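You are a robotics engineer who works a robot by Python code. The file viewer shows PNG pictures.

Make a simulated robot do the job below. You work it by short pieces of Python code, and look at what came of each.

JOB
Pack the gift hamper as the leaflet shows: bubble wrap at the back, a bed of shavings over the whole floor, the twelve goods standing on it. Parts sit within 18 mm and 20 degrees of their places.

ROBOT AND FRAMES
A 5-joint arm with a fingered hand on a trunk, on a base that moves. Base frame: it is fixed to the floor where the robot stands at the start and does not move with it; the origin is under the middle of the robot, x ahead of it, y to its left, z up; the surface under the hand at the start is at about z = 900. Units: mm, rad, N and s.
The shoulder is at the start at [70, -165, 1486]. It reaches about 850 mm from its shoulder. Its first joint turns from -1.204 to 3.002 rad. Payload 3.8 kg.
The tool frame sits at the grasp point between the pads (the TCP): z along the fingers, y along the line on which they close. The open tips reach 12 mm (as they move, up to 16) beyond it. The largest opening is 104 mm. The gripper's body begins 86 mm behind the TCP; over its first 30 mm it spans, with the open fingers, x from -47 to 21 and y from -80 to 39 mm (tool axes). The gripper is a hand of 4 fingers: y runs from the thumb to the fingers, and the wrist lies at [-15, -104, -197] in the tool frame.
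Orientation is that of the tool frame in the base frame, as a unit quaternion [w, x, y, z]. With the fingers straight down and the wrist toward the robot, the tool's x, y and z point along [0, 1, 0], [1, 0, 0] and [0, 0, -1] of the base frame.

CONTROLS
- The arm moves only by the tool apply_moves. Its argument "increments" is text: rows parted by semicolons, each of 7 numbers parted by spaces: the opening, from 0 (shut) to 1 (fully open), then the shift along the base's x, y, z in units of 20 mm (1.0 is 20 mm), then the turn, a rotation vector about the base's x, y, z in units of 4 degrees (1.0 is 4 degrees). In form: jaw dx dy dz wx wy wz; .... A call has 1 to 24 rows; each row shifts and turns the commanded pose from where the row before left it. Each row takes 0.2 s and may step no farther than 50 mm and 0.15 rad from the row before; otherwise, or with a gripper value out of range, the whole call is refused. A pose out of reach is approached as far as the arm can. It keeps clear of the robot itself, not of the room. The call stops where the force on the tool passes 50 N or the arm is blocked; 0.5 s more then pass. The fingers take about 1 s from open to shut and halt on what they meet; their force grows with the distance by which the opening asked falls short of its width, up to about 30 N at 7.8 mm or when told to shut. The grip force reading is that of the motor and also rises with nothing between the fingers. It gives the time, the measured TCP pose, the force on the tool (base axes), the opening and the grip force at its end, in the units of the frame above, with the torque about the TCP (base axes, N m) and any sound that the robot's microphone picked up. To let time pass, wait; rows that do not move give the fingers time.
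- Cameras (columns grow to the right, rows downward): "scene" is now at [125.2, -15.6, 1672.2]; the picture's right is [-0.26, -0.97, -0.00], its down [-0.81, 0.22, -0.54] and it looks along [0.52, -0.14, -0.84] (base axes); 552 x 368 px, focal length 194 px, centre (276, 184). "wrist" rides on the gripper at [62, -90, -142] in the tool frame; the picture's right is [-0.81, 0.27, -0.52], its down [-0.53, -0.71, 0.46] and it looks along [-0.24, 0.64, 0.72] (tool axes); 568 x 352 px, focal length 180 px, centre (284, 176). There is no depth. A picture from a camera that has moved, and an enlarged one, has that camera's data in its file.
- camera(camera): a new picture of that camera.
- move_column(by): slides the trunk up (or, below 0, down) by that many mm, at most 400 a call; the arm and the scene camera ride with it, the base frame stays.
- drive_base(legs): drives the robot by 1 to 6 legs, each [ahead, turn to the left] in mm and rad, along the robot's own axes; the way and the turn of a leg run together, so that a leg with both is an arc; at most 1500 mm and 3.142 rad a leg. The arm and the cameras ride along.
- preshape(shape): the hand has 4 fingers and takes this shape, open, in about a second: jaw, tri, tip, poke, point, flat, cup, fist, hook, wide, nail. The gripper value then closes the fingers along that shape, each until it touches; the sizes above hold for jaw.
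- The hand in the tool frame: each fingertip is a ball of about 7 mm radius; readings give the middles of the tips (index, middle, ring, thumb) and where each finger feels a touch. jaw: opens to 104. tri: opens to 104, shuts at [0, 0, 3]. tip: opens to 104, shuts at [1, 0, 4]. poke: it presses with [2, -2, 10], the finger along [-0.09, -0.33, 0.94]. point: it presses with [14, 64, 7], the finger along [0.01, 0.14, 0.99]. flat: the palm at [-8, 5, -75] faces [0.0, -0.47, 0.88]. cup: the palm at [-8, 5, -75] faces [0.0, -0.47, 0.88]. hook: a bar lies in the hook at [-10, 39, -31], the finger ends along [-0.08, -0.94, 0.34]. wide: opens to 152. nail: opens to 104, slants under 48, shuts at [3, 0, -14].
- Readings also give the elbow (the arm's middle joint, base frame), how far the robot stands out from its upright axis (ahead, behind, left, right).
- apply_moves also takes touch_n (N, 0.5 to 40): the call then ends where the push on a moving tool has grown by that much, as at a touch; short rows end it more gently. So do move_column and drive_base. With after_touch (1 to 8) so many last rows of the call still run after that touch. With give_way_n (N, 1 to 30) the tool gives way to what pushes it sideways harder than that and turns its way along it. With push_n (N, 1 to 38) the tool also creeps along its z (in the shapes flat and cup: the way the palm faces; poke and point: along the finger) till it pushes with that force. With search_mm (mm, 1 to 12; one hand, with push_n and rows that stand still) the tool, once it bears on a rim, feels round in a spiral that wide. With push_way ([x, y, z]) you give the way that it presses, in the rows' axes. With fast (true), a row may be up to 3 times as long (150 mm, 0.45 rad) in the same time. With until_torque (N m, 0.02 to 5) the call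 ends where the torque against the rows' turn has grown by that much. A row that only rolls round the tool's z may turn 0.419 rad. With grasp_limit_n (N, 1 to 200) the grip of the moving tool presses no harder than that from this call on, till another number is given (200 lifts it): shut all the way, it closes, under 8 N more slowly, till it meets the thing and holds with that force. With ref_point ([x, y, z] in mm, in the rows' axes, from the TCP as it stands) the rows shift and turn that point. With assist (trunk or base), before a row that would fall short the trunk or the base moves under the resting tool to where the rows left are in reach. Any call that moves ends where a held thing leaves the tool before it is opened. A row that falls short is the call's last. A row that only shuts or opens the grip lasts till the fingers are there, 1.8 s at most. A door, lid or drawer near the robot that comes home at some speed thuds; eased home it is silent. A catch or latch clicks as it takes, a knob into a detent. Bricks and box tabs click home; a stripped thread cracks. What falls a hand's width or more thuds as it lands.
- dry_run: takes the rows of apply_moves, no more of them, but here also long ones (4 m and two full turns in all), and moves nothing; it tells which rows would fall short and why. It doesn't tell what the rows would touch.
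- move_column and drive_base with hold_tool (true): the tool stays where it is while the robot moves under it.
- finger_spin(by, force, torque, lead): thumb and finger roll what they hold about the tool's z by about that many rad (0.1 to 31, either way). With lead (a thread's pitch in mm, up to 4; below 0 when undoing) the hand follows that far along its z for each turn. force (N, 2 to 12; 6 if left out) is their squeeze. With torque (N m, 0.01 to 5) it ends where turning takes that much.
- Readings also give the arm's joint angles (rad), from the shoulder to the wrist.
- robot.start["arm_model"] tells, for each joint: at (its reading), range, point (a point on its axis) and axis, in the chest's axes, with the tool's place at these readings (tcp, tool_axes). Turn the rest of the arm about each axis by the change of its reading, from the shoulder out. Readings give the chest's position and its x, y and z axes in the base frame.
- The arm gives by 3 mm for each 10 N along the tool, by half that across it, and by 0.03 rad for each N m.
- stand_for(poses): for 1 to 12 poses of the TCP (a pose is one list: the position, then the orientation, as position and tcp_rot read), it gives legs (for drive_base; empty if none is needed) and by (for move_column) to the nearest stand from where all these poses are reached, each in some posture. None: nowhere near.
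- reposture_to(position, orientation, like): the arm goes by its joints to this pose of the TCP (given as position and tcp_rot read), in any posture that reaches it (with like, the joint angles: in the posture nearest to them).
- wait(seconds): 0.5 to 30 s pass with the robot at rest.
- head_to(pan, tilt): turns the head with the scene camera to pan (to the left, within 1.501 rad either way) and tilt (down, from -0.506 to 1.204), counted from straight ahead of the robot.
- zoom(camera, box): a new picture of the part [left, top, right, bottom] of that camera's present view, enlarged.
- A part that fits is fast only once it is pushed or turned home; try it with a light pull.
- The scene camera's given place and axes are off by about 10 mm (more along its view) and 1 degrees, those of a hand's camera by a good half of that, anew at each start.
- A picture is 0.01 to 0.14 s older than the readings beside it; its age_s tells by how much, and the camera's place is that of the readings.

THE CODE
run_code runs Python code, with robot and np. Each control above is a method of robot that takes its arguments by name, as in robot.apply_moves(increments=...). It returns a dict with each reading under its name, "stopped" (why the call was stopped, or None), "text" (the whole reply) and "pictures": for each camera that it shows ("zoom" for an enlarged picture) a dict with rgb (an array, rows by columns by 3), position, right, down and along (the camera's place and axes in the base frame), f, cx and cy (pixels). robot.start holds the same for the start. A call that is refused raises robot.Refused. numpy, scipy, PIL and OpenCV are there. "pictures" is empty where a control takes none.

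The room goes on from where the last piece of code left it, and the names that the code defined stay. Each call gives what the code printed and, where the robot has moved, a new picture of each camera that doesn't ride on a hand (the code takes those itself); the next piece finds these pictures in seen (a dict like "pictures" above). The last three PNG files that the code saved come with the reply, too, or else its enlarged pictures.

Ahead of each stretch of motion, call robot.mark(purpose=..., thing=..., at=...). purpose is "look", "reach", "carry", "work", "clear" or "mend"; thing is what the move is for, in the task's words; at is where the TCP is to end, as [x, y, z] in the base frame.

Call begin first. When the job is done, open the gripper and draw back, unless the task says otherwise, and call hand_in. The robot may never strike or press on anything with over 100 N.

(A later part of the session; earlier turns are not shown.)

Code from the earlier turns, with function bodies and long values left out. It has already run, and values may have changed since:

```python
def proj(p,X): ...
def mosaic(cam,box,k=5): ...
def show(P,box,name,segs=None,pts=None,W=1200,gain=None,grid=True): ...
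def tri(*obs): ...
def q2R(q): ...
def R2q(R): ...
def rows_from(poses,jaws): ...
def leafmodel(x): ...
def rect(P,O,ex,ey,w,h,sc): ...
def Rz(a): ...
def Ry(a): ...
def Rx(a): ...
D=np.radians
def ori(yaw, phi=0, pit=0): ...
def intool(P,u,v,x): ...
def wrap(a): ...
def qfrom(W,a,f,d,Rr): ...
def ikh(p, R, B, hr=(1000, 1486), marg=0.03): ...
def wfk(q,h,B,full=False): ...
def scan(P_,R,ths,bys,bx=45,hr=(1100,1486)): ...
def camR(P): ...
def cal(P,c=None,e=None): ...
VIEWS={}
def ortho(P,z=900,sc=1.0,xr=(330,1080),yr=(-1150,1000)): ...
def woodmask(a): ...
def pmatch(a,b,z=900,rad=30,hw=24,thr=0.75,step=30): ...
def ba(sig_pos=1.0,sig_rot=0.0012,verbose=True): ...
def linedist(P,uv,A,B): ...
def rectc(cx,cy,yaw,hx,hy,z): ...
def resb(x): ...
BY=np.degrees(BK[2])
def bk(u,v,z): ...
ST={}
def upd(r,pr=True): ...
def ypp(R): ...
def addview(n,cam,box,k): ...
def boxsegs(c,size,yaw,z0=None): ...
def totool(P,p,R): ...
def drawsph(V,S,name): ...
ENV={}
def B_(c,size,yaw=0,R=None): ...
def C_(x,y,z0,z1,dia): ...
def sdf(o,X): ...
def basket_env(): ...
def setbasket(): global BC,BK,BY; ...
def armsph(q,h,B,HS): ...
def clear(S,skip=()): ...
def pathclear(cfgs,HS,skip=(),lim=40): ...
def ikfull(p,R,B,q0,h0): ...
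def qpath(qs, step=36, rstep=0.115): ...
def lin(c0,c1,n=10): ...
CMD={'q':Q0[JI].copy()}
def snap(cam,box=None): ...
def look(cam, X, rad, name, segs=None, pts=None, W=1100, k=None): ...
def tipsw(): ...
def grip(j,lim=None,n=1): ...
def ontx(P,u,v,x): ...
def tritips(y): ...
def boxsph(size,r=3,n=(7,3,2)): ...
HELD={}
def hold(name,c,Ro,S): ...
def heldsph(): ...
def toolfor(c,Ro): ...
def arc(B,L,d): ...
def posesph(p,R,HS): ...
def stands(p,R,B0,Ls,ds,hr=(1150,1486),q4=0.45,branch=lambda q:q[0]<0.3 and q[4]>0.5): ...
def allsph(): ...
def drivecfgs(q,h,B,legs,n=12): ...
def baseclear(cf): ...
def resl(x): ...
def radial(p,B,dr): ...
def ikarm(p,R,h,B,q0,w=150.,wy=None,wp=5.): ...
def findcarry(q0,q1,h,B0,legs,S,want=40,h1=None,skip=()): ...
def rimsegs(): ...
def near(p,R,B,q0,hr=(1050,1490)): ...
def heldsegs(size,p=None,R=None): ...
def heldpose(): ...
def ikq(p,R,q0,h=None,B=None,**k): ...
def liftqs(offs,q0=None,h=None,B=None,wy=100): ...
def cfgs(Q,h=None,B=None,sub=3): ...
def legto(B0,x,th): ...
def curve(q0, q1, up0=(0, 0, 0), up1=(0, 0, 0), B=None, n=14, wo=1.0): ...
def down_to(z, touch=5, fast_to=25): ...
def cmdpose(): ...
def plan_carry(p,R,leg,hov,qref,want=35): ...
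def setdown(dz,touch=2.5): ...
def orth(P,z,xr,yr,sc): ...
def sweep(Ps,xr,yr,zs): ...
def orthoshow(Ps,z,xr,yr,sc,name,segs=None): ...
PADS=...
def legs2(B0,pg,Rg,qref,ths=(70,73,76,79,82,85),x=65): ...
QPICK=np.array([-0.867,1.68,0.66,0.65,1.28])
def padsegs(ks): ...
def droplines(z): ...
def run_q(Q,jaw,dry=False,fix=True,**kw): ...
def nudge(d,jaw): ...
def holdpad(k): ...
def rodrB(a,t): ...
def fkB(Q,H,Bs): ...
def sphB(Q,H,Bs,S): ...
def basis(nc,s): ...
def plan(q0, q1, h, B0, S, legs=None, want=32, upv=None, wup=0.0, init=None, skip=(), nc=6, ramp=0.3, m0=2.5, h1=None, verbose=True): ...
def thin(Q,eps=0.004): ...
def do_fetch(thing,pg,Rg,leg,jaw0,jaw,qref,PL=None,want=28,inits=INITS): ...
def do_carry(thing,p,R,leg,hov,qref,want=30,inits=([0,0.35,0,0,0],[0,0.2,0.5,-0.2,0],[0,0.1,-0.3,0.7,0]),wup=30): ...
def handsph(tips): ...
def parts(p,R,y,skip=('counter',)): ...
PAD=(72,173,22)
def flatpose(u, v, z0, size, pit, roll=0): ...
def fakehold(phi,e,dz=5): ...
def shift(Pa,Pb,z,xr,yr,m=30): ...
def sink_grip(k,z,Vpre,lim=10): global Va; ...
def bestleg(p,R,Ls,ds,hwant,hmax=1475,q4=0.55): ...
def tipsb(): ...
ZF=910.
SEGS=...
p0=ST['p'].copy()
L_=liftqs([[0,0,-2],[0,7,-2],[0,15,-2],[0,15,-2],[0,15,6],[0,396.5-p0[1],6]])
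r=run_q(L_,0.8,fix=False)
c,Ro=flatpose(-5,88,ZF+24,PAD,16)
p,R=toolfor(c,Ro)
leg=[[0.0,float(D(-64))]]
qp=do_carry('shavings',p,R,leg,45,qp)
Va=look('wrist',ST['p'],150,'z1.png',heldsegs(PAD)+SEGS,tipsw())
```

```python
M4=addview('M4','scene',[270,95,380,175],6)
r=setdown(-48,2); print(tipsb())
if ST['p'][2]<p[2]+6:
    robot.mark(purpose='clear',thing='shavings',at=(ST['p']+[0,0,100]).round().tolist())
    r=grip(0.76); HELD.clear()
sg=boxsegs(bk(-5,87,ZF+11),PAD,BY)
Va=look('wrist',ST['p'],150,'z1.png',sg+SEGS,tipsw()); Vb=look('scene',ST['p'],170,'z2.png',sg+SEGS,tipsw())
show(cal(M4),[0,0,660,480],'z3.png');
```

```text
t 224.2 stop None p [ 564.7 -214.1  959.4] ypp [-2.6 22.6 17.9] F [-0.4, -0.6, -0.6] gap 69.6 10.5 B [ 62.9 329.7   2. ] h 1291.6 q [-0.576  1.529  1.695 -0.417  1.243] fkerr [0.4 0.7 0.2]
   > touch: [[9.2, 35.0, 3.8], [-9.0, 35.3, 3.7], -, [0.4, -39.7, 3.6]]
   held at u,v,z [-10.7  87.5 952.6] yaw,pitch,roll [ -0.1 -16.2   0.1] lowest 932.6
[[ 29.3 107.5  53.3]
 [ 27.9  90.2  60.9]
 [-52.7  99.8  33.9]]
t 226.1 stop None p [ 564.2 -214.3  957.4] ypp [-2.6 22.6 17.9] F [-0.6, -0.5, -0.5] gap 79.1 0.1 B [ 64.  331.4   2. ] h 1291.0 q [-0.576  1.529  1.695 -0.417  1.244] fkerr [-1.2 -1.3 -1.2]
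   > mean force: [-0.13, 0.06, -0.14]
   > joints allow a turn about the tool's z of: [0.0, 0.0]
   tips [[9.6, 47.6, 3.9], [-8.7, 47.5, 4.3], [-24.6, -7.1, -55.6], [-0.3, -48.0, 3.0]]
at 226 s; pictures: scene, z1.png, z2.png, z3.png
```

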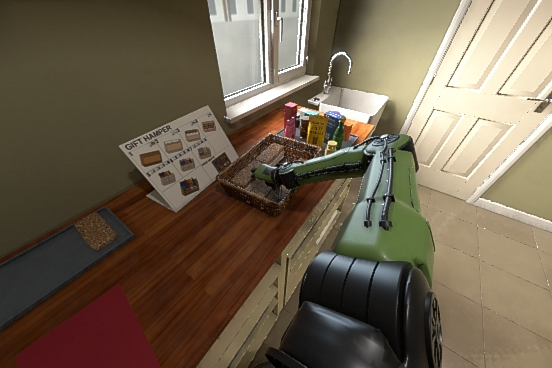

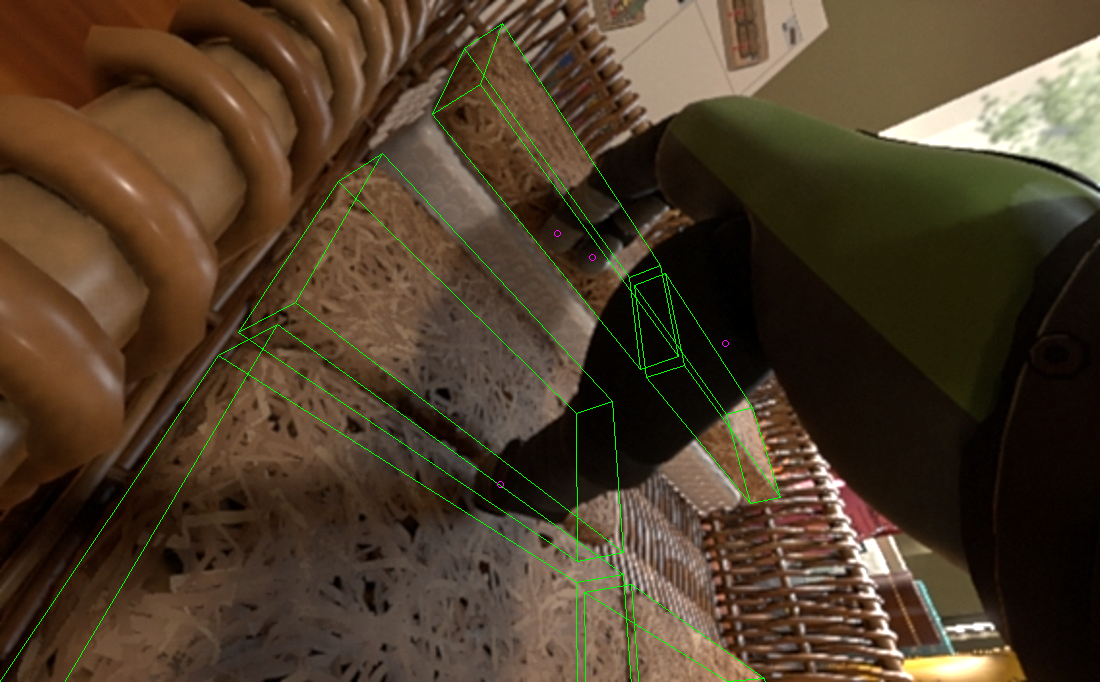

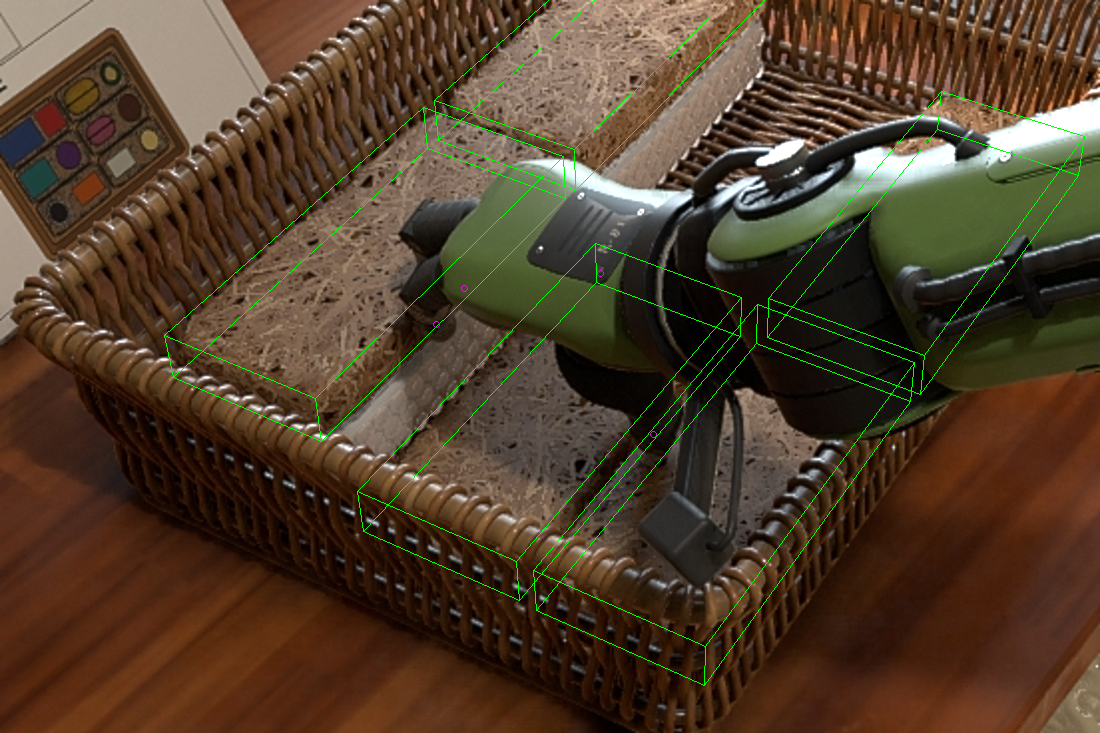

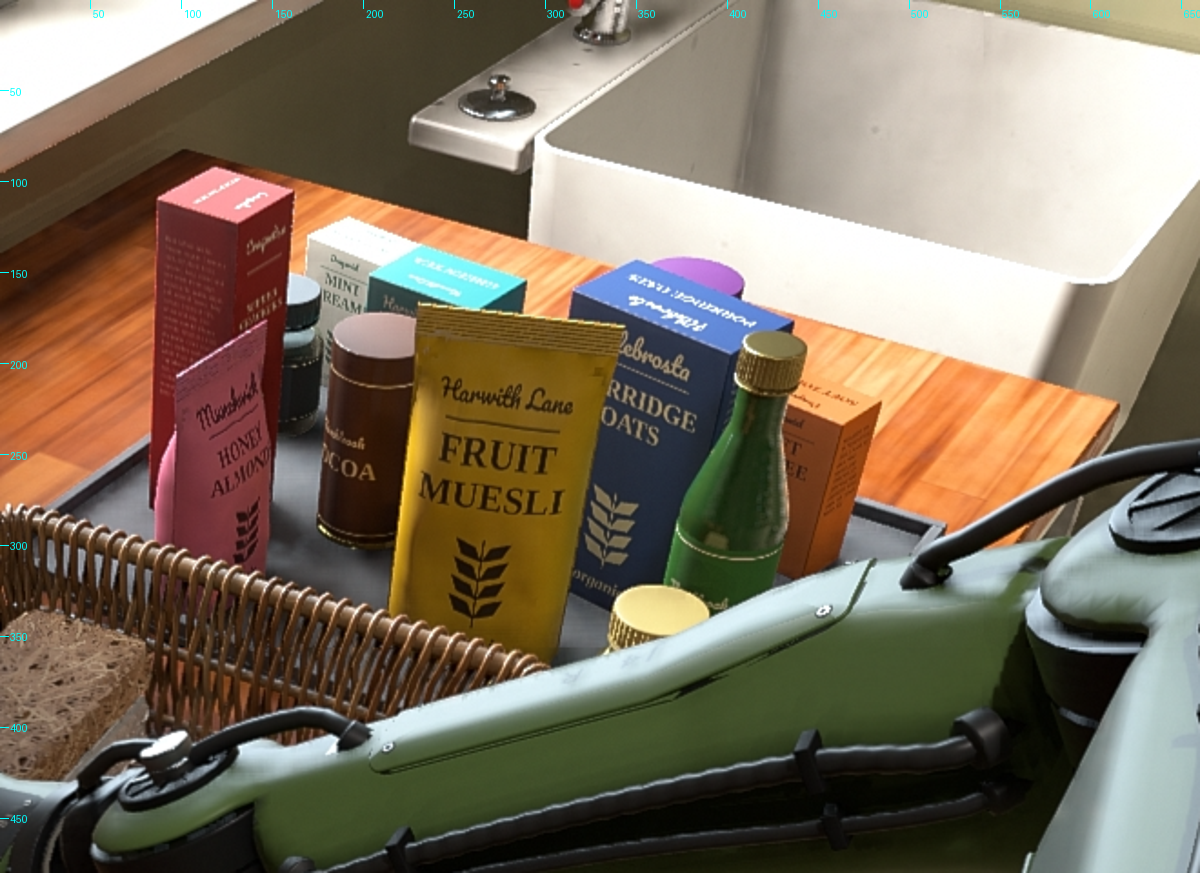

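```python
ENV['m2']=[B_(bk(-4,87,ZF+11),PAD,BY)]; SEGS+=boxsegs(bk(-4,87,ZF+11),PAD,BY)
PADS['C2']=([937,297,916.5],-0.7)
Rg=ori(89.3,26); pg=np.array([919,297.5,922.5])
for th in (58,60,62,64): print(th,near(pg,Rg,(ST['B'][0],ST['B'][1],D(th)),QPICK))
leg=[[0.0,float(D(61)-ST['B'][2])]]
Vk=do_fetch('shavings',pg,Rg,leg,0.76,0.84,QPICK,inits=([0,0.2,0,0.4,0],[0,0.3,0.3,0.2,0]))
Va=look('wrist',[900,290,925],110,'z1.png',padsegs(['C2'])+droplines(928),tipsw()); print(tipsw())
```

```text
58 (array([-0.797,  1.824,  0.641,  0.944,  1.129]), np.float64(1129.5576956637826))
60 (array([-0.803,  1.768,  0.622,  0.938,  1.098]), np.float64(1149.214544823699))
62 (array([-0.806,  1.716,  0.594,  0.942,  1.072]), np.float64(1165.0920127943225))
64 (array([-0.808,  1.669,  0.558,  0.953,  1.049]), np.float64(1177.9101023109306))
   plan cost 4029 viol 3.1 qc [-0.671  1.851  1.151  0.561  1.156] of 63 {'basket': (19.5, 0), 'floor': (23.2, 0), 'b2': (10.7, 0), 'p2': (-2.7, 2), 'f2': (1.2, 0), 'm2': (10.1, 0)} tilt 10.821906763196596 zmax 1056.0
   plan cost 4074 viol 2.6 qc [-0.656  1.847  1.186  0.524  1.148] of 63 {'basket': (19.5, 0), 'floor': (23.2, 0), 'b2': (10.7, 0), 'p2': (-2.0, 1), 'f2': (1.2, 0), 'm2': (10.1, 0)} tilt 10.821906763196596 zmax 1056.0
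t 228.3 stop None p [ 597.8 -262.9 1051.1] ypp [34.9 24.9  7.9] F [-0.1, 0.0, 0.1] gap 79.1 0.1 B [ 63.4 331.6   2. ] h 1290.6 q [-0.668  1.848  1.162  0.545  1.155] fkerr [-0.2 -0.7 -0. ]
   > joints allow a turn about the tool's z of: [0.0, 0.0]
t 231.5 stop None p [ 849.4  480.  1050.4] ypp [94.2 24.8  7.5] F [0.0, 0.0, -0.4] gap 79.1 0.1 B [ 63.8 330.8  60.9] h 1289.3 q [-0.674  1.855  1.152  0.56   1.155] fkerr [ 0.5 -0.2 -0.5]
[-0.805  1.746  0.61   0.939  1.088] 1155.9113128455988 {} {'C2': (4.4, 'sph31', '10/10'), 'counter': (8.5, 'sph0', '10/10')}
t 233.9 stop None p [ 918.7  299.2 1056.8] ypp [89.8 26.1 -0.2] F [-0.4, -0.7, -0.1] gap 86.8 0.1 B [ 63.8 331.2  60.8] h 1289.6 q [-0.805  1.749  0.613  0.939  1.082] fkerr [-0.1  0.2 -0. ]
   > joints allow a turn about the tool's z of: [0.0, 0.0]
off [ -0.3   1.7 134.3] [[8.8, 51.2, 4.0], [-9.2, 50.2, 3.5], [-25.0, -7.0, -55.4], [-1.5, -51.7, 3.3]]
[array([ 912.806,  350.406, 1049.18 ]), array([ 928.742,  349.355, 1057.559]), array([ 916.717,  292.391, 1117.569]), array([ 921.252,  247.48 , 1054.652])]
at 234 s; pictures: scene, z3.png, z1.png
```

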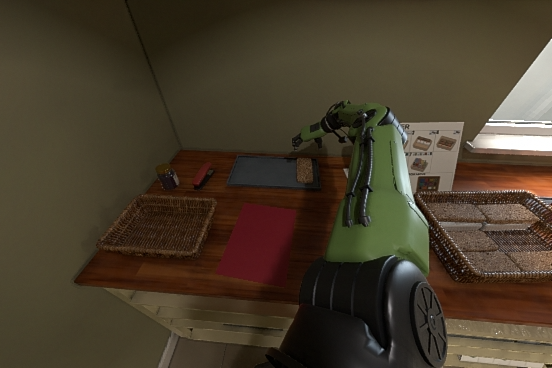

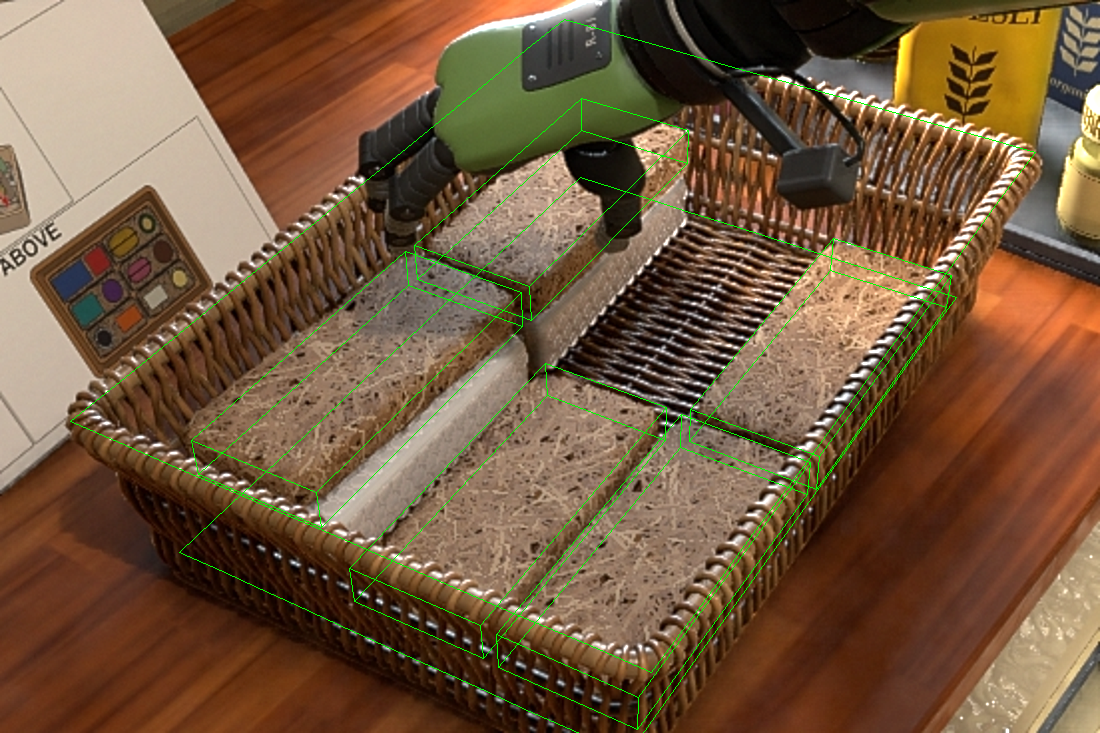

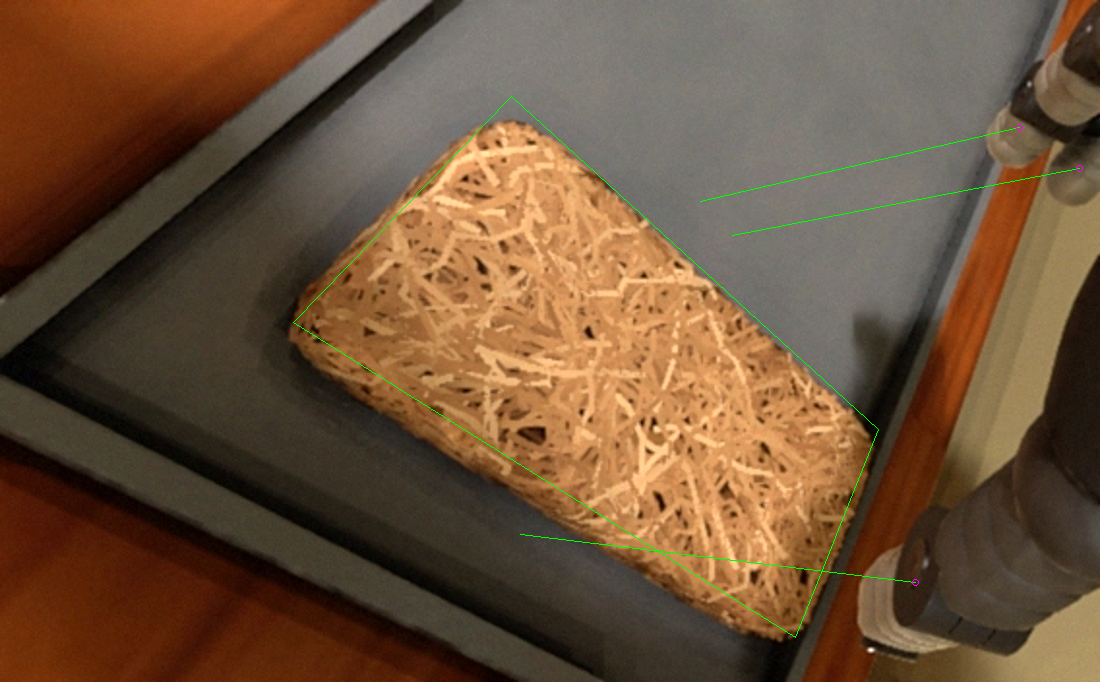

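```python
import inspect
print(ST['p'],ypp(ST['R']),ST['B'],ST['h'],ST['q'])
print(list(ENV.keys()))
```

```text
[ 918.7  299.2 1056.8] [89.8 26.1 -0.2] (63.8, 331.2, 1.0619203832067472) 1289.6 [-0.805  1.749  0.613  0.939  1.082]
['basket', 'floor', 'counter', 'wall', 'leaflet', 'sill', 'basket2', 'jam', 'stapler', 'goods', 'b1', 'b2', 'C2', 'p2', 'p1', 'f1', 'f2', 'm2']
at 234 s; pictures: none, as the robot has not moved
```

```python
sink_grip('C2',922.5,Va)
HELD['c']=HELD['c']+ST['R'].T@[1.5,0,0]
c,Ro=flatpose(-5,-92,ZF+24,PAD,16); p,R=toolfor(c,Ro); print(p,ypp(R),parts(p,R,46.5))
leg,qp=bestleg(p,R,range(-360,1,30),range(-60,1,4),1290)
```

```text
t 235.6 stop None p [919.6 299.2 952.8] ypp [89.8 26.1 -0.2] F [-0.1, 0.0, 0.4] gap 86.8 0.1 B [ 63.5 330.1  60.8] h 1184.9 q [-0.805  1.751  0.609  0.942  1.084] fkerr [ 0.5  1.4 -1. ]
t 238.2 stop None p [920.2 298.4 921.3] ypp [89.6 26.1  0.1] F [-0.7, -0.3, 0.0] gap 86.8 0.0 B [ 63.6 330.9  60.8] h 1152.8 q [-0.805  1.751  0.611  0.939  1.084] fkerr [ 0.9 -0.6 -0. ]
shift [2.5 3. ] 0.83
t 240.7 stop None p [919.7 297.3 922.8] ypp [89.5 26.1  0.1] F [-0.3, 1.3, 1.4] gap 69.4 9.8 B [ 63.4 331.1  60.8] h 1152.8 q [-0.801  1.747  0.609  0.941  1.082] fkerr [ 0.6 -0.7  1.5]
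   > mean force: [0.05, 0.3, 1.15]
   > touch: [[10.3, 40.4, 7.1], [-8.3, 36.3, 3.5], -, [-0.1, -37.0, 2.6]]
   > joints allow a turn about the tool's z of: [0.0, 0.0]
   tips [[8.6, 43.0, 3.8], [-9.5, 42.1, 3.6], [-25.8, -5.2, -64.7], [0.8, -42.0, 2.7]]
[-12.76    0.264  13.276]
[ 577.036 -387.47   960.474] [-3.2 25.  17.8] {'fing': ('p1', 3.7), 'thumb': ('f1', 2.7), 'body': ('basket', 38.9), 'cam': ('basket', 17.1), 'held': ('m2', 7.7)}
3.15 0 -48 [ 63. 331.] [-0.54  1.4   0.79  0.29  1.18] 1299 0.018
3.41 -30 -48 [ 40. 314.] [-0.57  1.45  0.88  0.21  1.24] 1286 0.016
3.43 0 -44 [ 63. 331.] [-0.49  1.3   0.64  0.38  1.11] 1328 0.021
3.48 0 -52 [ 63. 331.] [-0.59  1.52  0.91  0.23  1.27] 1261 0.016
3.67 -30 -44 [ 41. 313.] [-0.51  1.33  0.74  0.28  1.14] 1323 0.02
at 241 s; pictures: scene, z1.png
```

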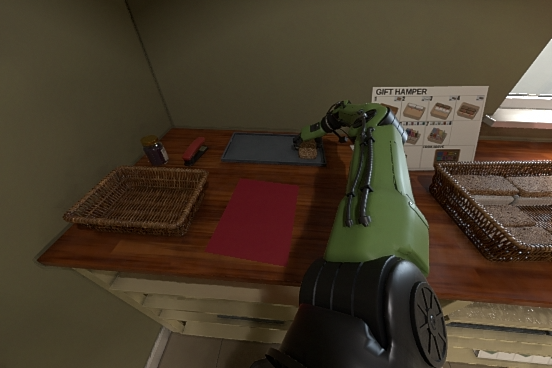

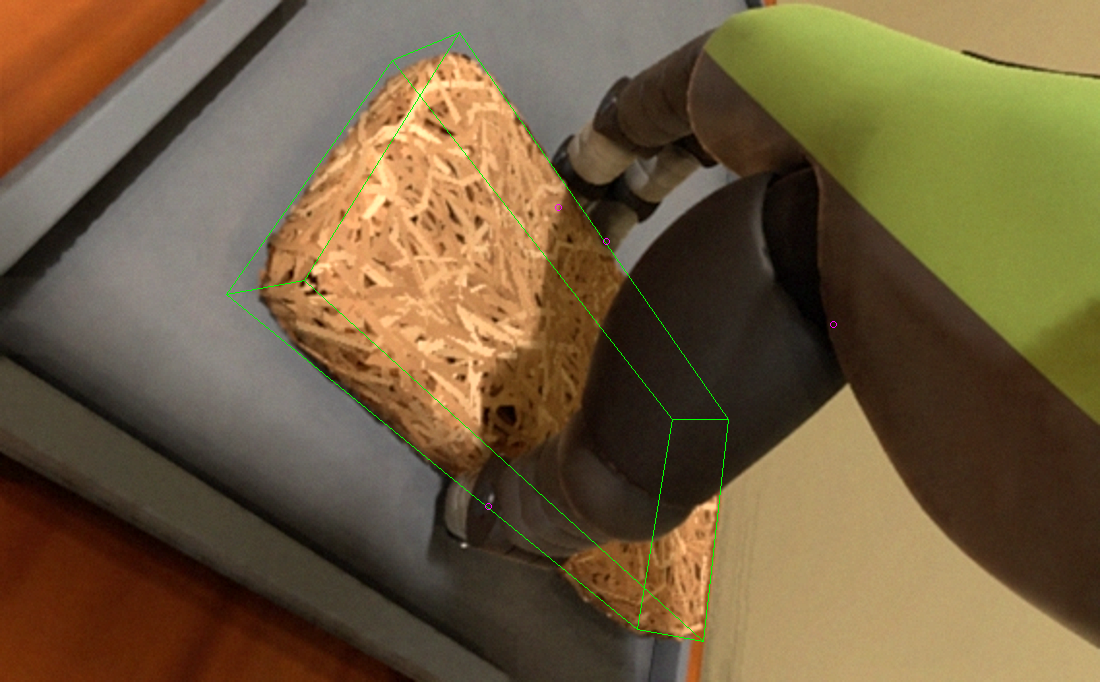

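```python
ENV.pop('C2',None)
qp=do_carry('shavings',p,R,leg,45,qp)
Va=look('wrist',bk(-5,-92,930),170,'z1.png',heldsegs(PAD)+droplines(ZF+22))
Vb=look('scene',bk(0,-60,930),220,'z2.png',rimsegs()+heldsegs(PAD))
```

```text
plan cost 3021 viol 0.2 qc [-0.71   1.86   0.521  0.936  1.195] of 60 {'basket': (23.7, 59)} tilt 16.005621547118835 zmax 1214.0
   plan cost 4223 viol 0.5 qc [-0.775  1.698  0.544  1.605  0.557] of 60 {'basket': (23.7, 59)} tilt 16.005621547118835 zmax 1123.0
   plan cost 6923 viol 0.6 qc [-0.685  1.827  1.259  0.827  1.016] of 60 {'basket': (23.7, 59)} tilt 16.005621547118835 zmax 1110.0
t 243.4 stop None p [ 921.2  297.2 1110.9] ypp [89.8 26.  -0.1] F [0.5, -0.2, -0.7] gap 69.4 9.9 B [ 64.6 331.   60.8] h 1342.7 q [-0.805  1.749  0.604  0.948  1.084] fkerr [ 1.3  0.2 -0.8]
   > touch: [[8.5, 37.7, 4.6], [-8.0, 36.2, 4.5], -, [0.6, -36.8, 2.5]]
t 245.3 stop None p [ 958.7  333.2 1214.7] ypp [83.1 32.6  5.5] F [-0.3, 0.7, -1.1] gap 68.2 9.9 B [ 63.4 331.2  60.8] h 1345.2 q [-0.71   1.861  0.515  0.941  1.192] fkerr [ 1.8 -0.5 -2.4]
   > touch: [[8.9, 37.6, 3.9], [-7.6, 36.2, 4.0], -, [-0.2, -36.7, 3.9]]
   > joints allow a turn about the tool's z of: [0.0, 0.0]
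t 248.1 stop None p [ 668.1 -328.5 1213.5] ypp [35.6 32.5  5.3] F [-0.7, 0.1, -0.3] gap 68.2 9.5 B [ 63.7 331.2  13.1] h 1345.2 q [-0.71   1.861  0.517  0.941  1.192] fkerr [ 1.1 -1.1 -3. ]
   > touch: [[9.1, 37.0, 4.4], [-8.2, 37.5, 3.4], -, [0.1, -37.1, 3.2]]
[-0.534  1.389  0.783  0.297  1.173] 1301.3003046570786 {'basket': (23.5, 'sph67', '27/27')}
t 250.3 stop None p [ 577.6 -385.7 1000.7] ypp [-2.7 24.9 17.6] F [-0.3, 0.6, -0.5] gap 68.2 9.8 B [ 63.3 330.9  13.2] h 1345.2 q [-0.538  1.391  0.784  0.302  1.171] fkerr [ 0.6  0.6 -3.6]
   > touch: [[9.2, 37.5, 4.2], [-7.6, 36.2, 3.9], -, [-0.8, -38.1, 2.6]]
   > joints allow a turn about the tool's z of: [0.0, 0.0]
   held at u,v,z [ -8.6 -90.2 994.7] yaw,pitch,roll [  0.3 -15.8   0.2] lowest 974.7
target [ 577.036 -387.47   960.474] off [ 0.6  1.8 40.2]
at 250 s; pictures: scene, z1.png, z2.png
```

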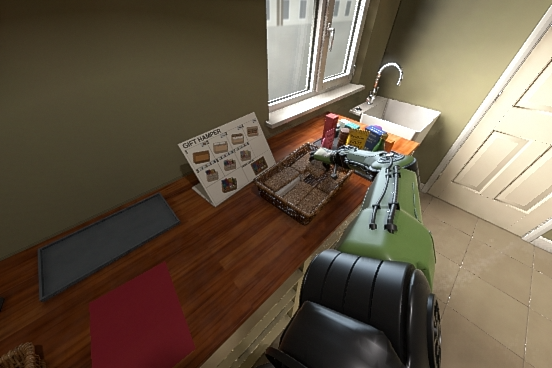

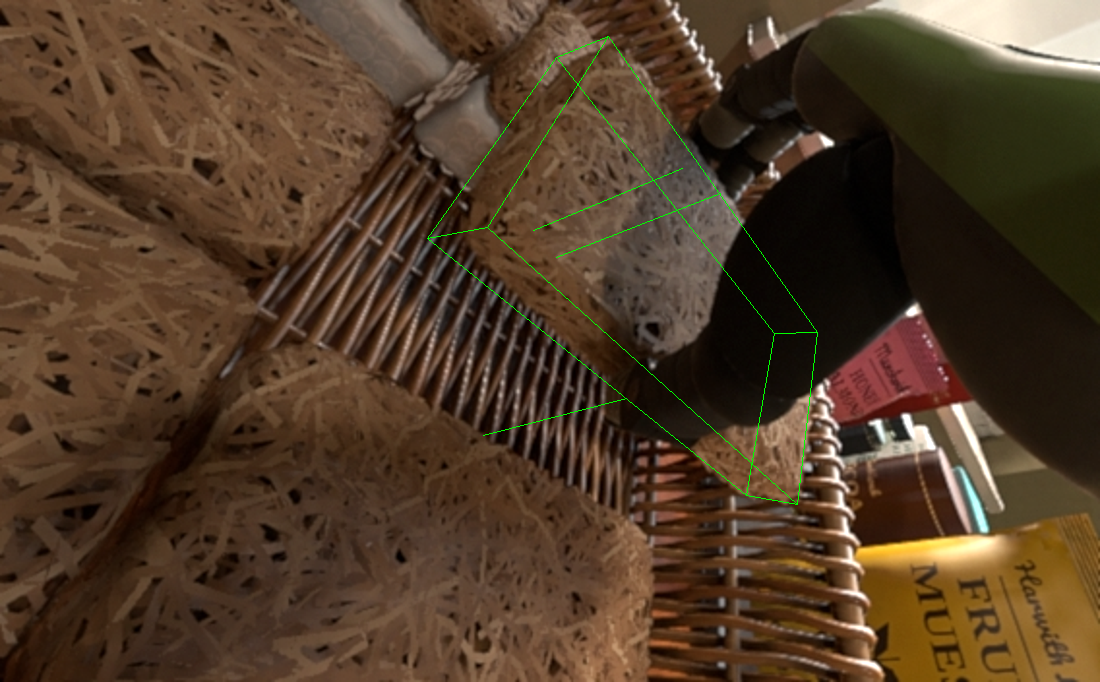

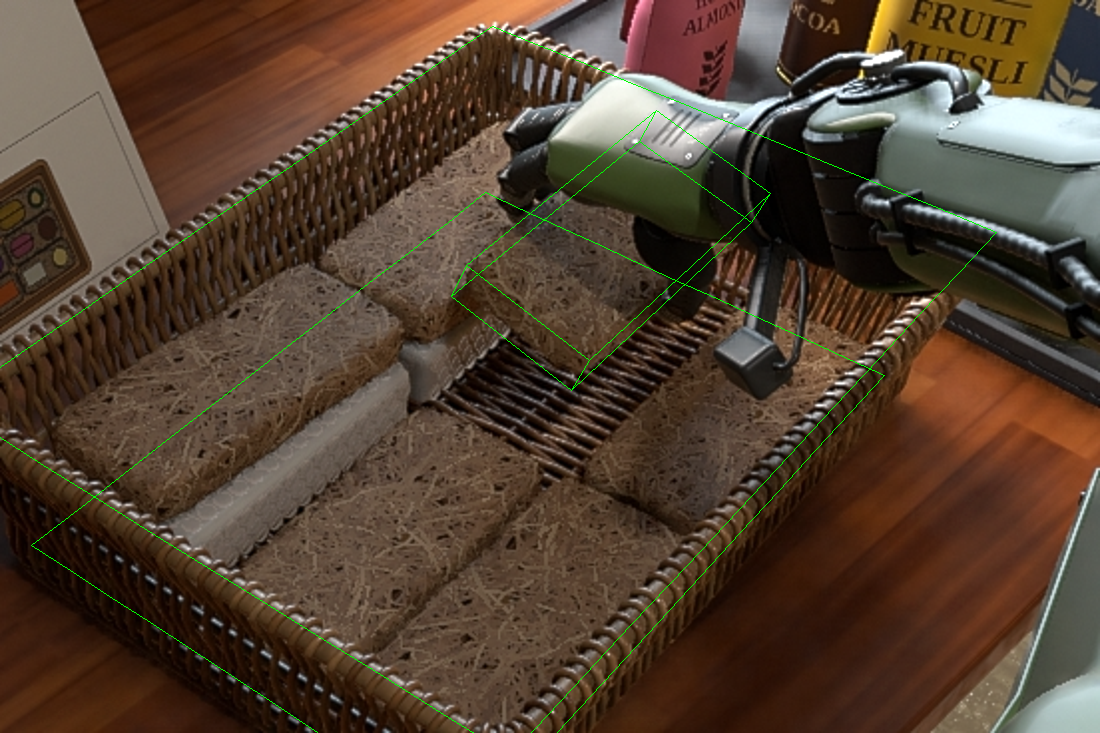

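```python
r=setdown(-43,2)
Va=look('wrist',bk(-5,-92,930),150,'z1.png',heldsegs(PAD)+droplines(ZF))
Vb=look('scene',bk(0,-60,930),180,'z2.png',rimsegs()+heldsegs(PAD))
```

```text
t 253.4 stop None p [ 577.8 -386.6  960.3] ypp [-2.7 24.9 17.6] F [0.1, -0.4, -0.3] gap 68.2 10.4 B [ 63.5 330.2  13.2] h 1299.4 q [-0.541  1.395  0.782  0.305  1.176] fkerr [0.5 1.1 0.3]
   > touch: [[8.5, 37.4, 4.0], [-8.2, 37.3, 4.0], -, [-0.3, -38.1, 3.7]]
   held at u,v,z [ -8.5 -91.2 954.3] yaw,pitch,roll [  0.4 -15.8   0.2] lowest 934.4
at 253 s; pictures: scene, z1.png, z2.png
```

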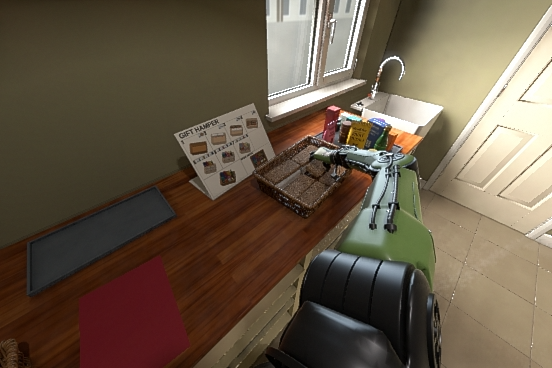

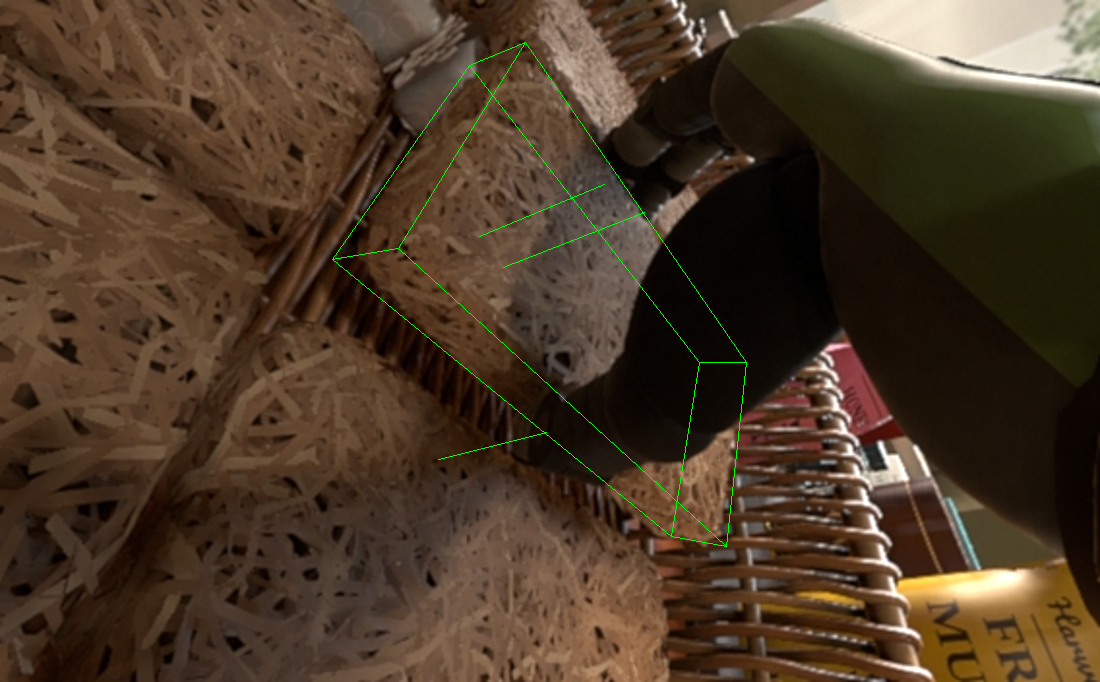

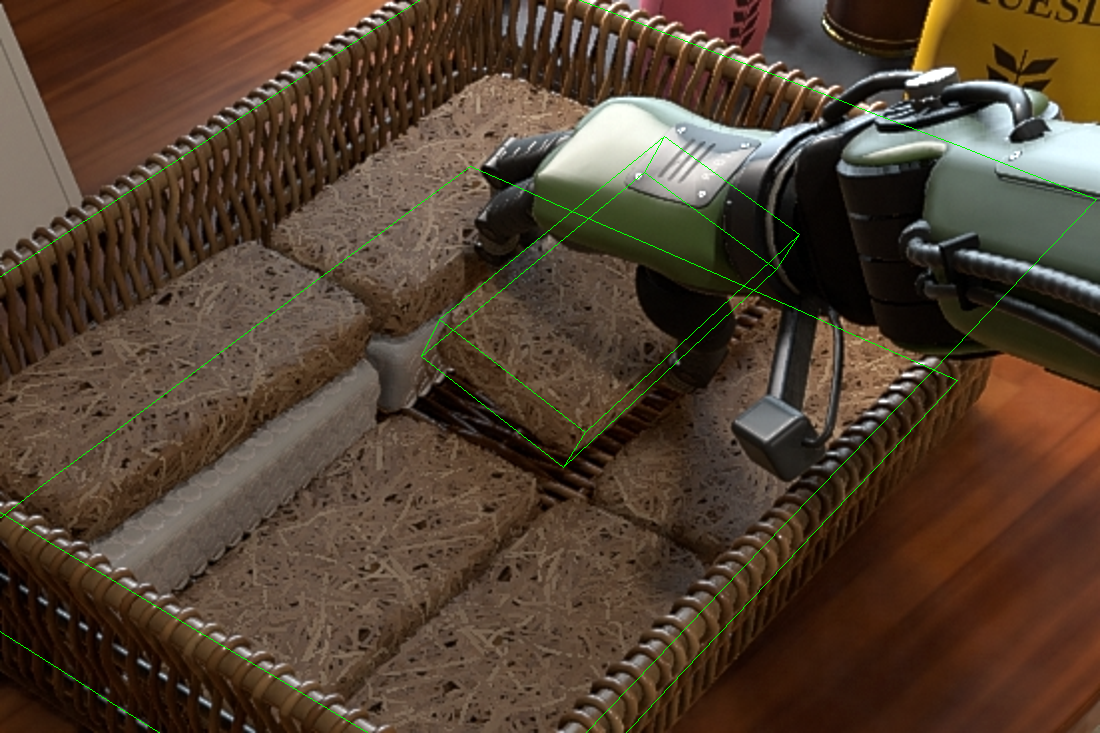

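```python
robot.mark(purpose='clear',thing='shavings',at=ST['p'].round().tolist())
r=grip(0.76); HELD.clear()
ENV['m1']=[B_(bk(-5,-91,ZF+11),PAD,BY)]
Va=look('wrist',bk(-5,-92,930),150,'z1.png',boxsegs(bk(-5,-91,ZF+11),PAD,BY))
Vb=look('scene',bk(0,-60,930),180,'z2.png',boxsegs(bk(-5,-91,ZF+11),PAD,BY))
print(ENV['m2'],ENV['m1'])
```

```text
t 255.4 stop None p [ 575.3 -388.4  959.2] ypp [-2.5 25.1 17.6] F [-0.5, 0.2, 0.4] gap 78.5 0.1 B [ 63.4 330.2  13.2] h 1299.6 q [-0.539  1.393  0.778  0.307  1.173] fkerr [-1.1  0.4 -0.9]
   > mean force: [-0.1, -0.13, -0.2]
   > joints allow a turn about the tool's z of: [0.0, 0.0]
   tips [[9.3, 47.3, 4.0], [-8.9, 46.9, 4.1], [-25.1, -6.5, -54.5], [0.3, -47.6, 3.0]]
[('box', array([ 571.796, -227.185,  921.   ]), array([36. , 86.5, 11. ]), array([[ 0.997, -0.079,  0.   ],
       [ 0.079,  0.997,  0.   ],
       [ 0.   ,  0.   ,  1.   ]]))] [('box', array([ 584.861, -404.707,  921.   ]), array([36. , 86.5, 11. ]), array([[ 0.997, -0.079,  0.   ],
       [ 0.079,  0.997,  0.   ],
       [ 0.   ,  0.   ,  1.   ]]))]
at 255 s; pictures: scene, z1.png, z2.png
```

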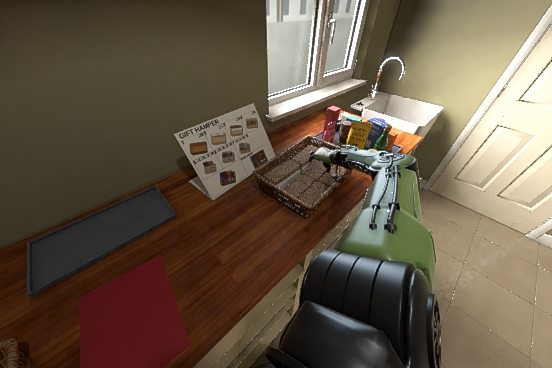

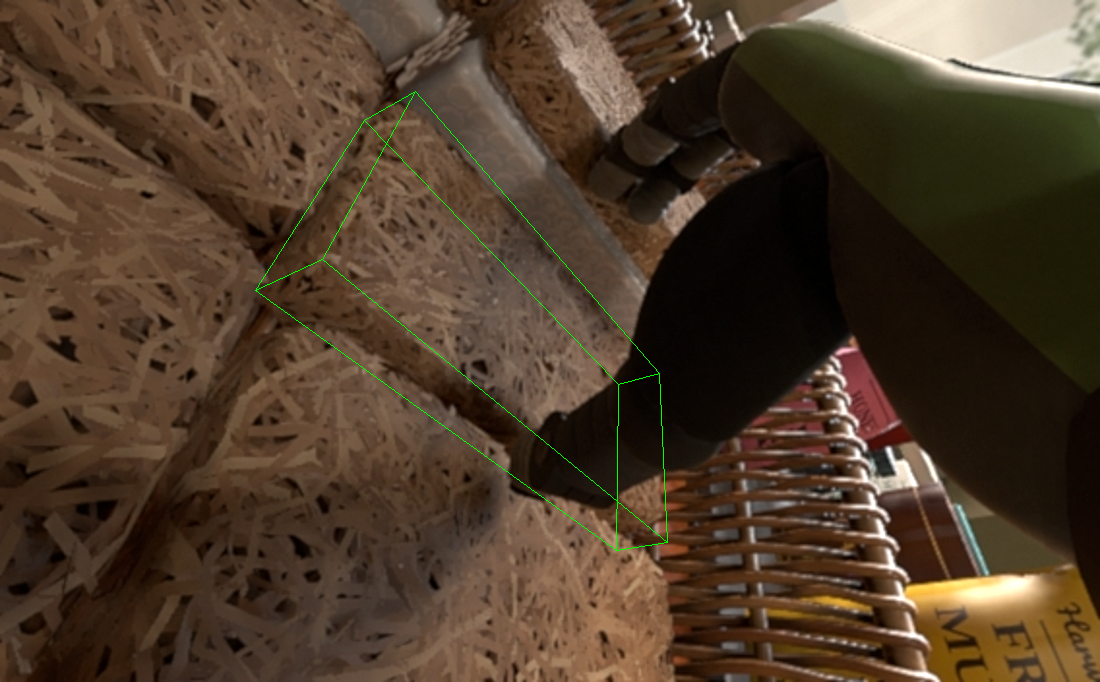

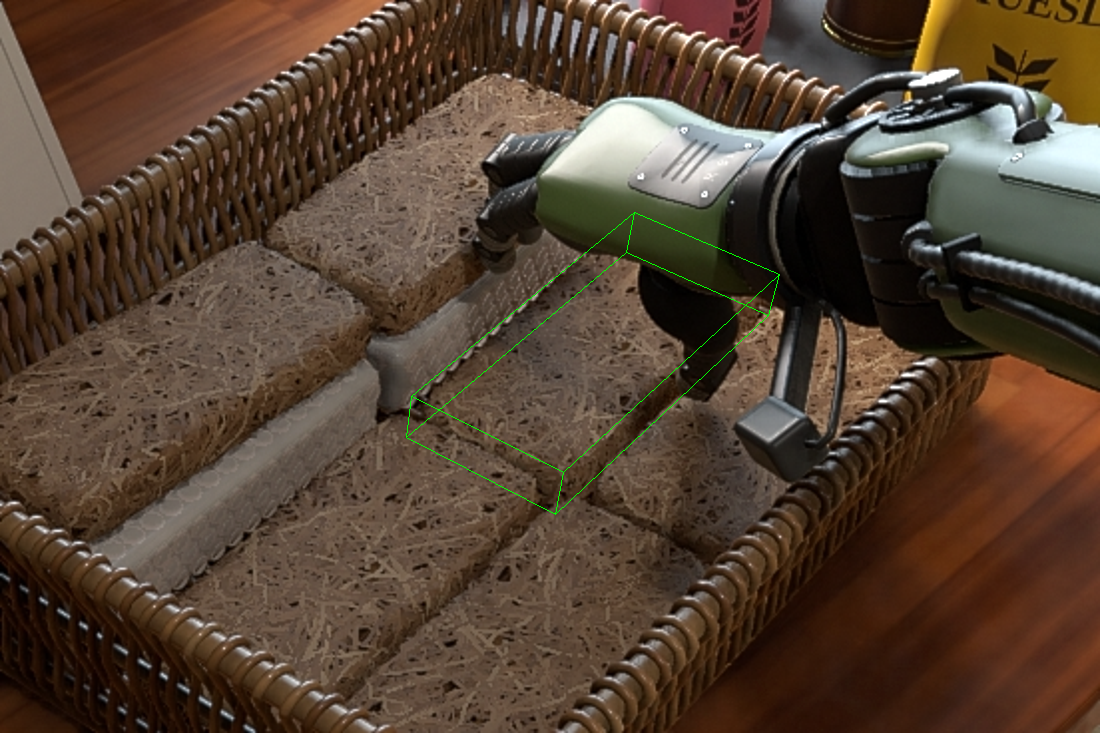

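```python
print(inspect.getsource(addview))
for k,v in VIEWS.items(): print(k,v['cam'],v['position'].round(),v['rgb'].shape,round(v['f']))
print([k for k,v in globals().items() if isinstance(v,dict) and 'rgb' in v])
G1=look('scene',[600,-760,1000],260,'z1.png',W=1400)
G1w=look('wrist',[620,-740,1020],260,'z2.png',W=1200)
```

```text
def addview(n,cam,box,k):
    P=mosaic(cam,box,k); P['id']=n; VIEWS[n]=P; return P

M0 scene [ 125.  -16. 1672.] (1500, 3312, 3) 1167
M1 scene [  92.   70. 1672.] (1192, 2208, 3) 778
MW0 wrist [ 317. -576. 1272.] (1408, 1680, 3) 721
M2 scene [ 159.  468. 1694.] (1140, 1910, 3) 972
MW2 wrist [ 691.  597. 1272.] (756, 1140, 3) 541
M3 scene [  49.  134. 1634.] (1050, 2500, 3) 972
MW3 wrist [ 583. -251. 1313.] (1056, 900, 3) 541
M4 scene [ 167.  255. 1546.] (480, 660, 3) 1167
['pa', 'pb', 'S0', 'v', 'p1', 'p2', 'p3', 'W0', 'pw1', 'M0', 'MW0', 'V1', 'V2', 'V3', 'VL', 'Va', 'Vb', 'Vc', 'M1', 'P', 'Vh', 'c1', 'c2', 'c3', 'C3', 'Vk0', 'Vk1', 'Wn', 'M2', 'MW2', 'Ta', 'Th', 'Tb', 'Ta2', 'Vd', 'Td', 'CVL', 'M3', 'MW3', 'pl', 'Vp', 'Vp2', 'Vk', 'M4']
at 255 s; pictures: z1.png, z2.png
```

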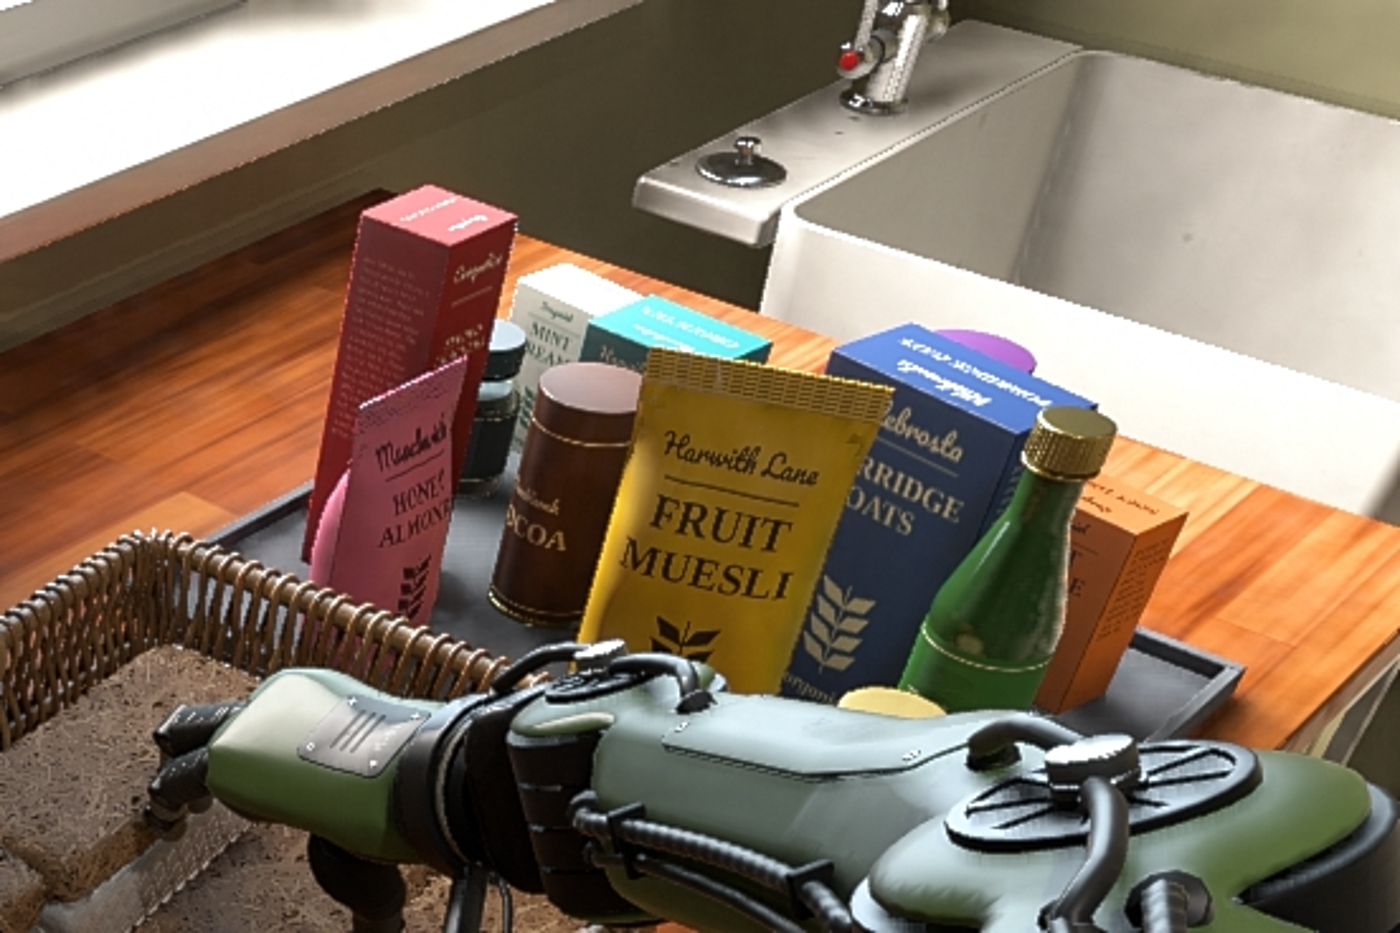

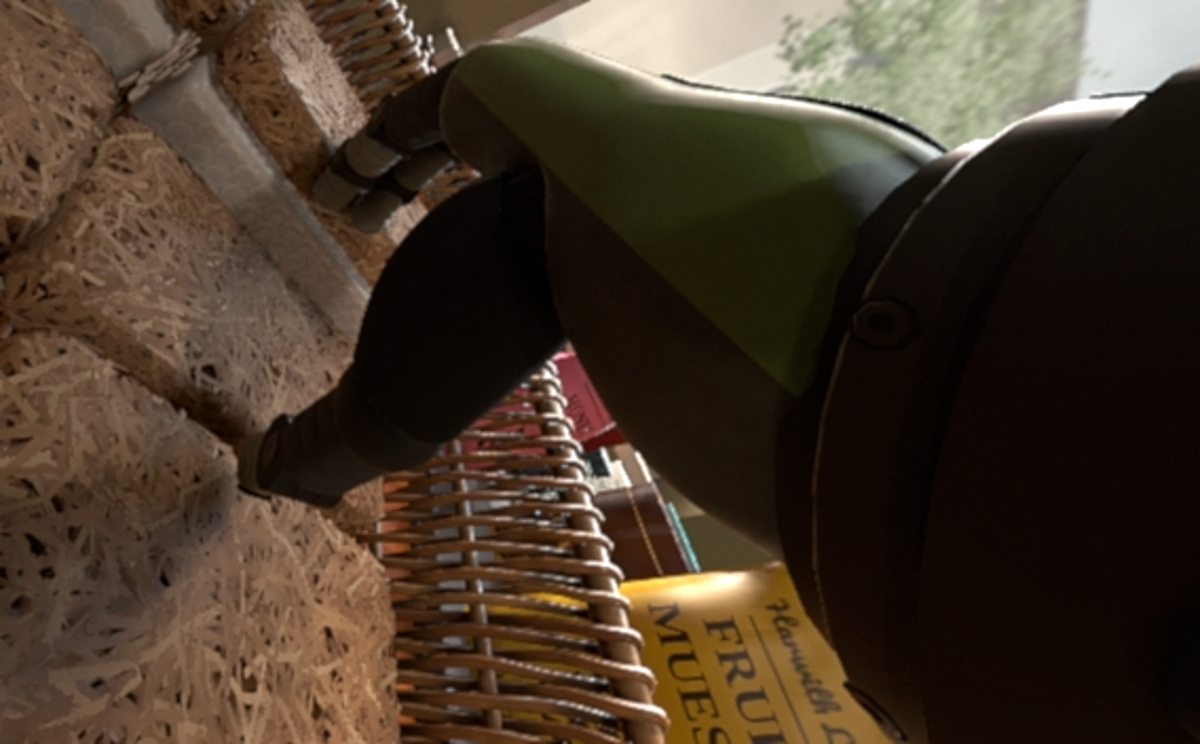

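```python
def crop(P,X,rad,name,segs=None,pts=None,W=1300,asp=0.75):
    P=cal(P); u,v=proj(P,X); dd=np.array(X)-P['position']; rp=P['f']*rad/(dd@P['along'])*(np.linalg.norm(dd)/(dd@P['along']))**0.5
    H,Wd=P['rgb'].shape[:2]
    box=[max(u-rp,0),max(v-rp*asp,0),min(u+rp,Wd),min(v+rp*asp,H)]
    return show(P,box,name,segs=segs,pts=pts,W=W,grid=False)
G0=crop(VIEWS['M0'],[590,-750,990],290,'z1.png')
GW=crop(VIEWS['MW0'],[560,-750,1000],300,'z2.png',asp=1.0,W=1200)
G3=crop(VIEWS['MW3'],[590,-750,990],290,'z3.png',asp=1.0,W=1000)
print(G0['position'],GW['position'],G1['position'])
```

```text
[ 131.662   -3.076 1686.485] [ 319.453 -577.042 1273.272] [ 188.573  286.681 1522.226]
at 255 s; pictures: z1.png, z2.png, z3.png
```

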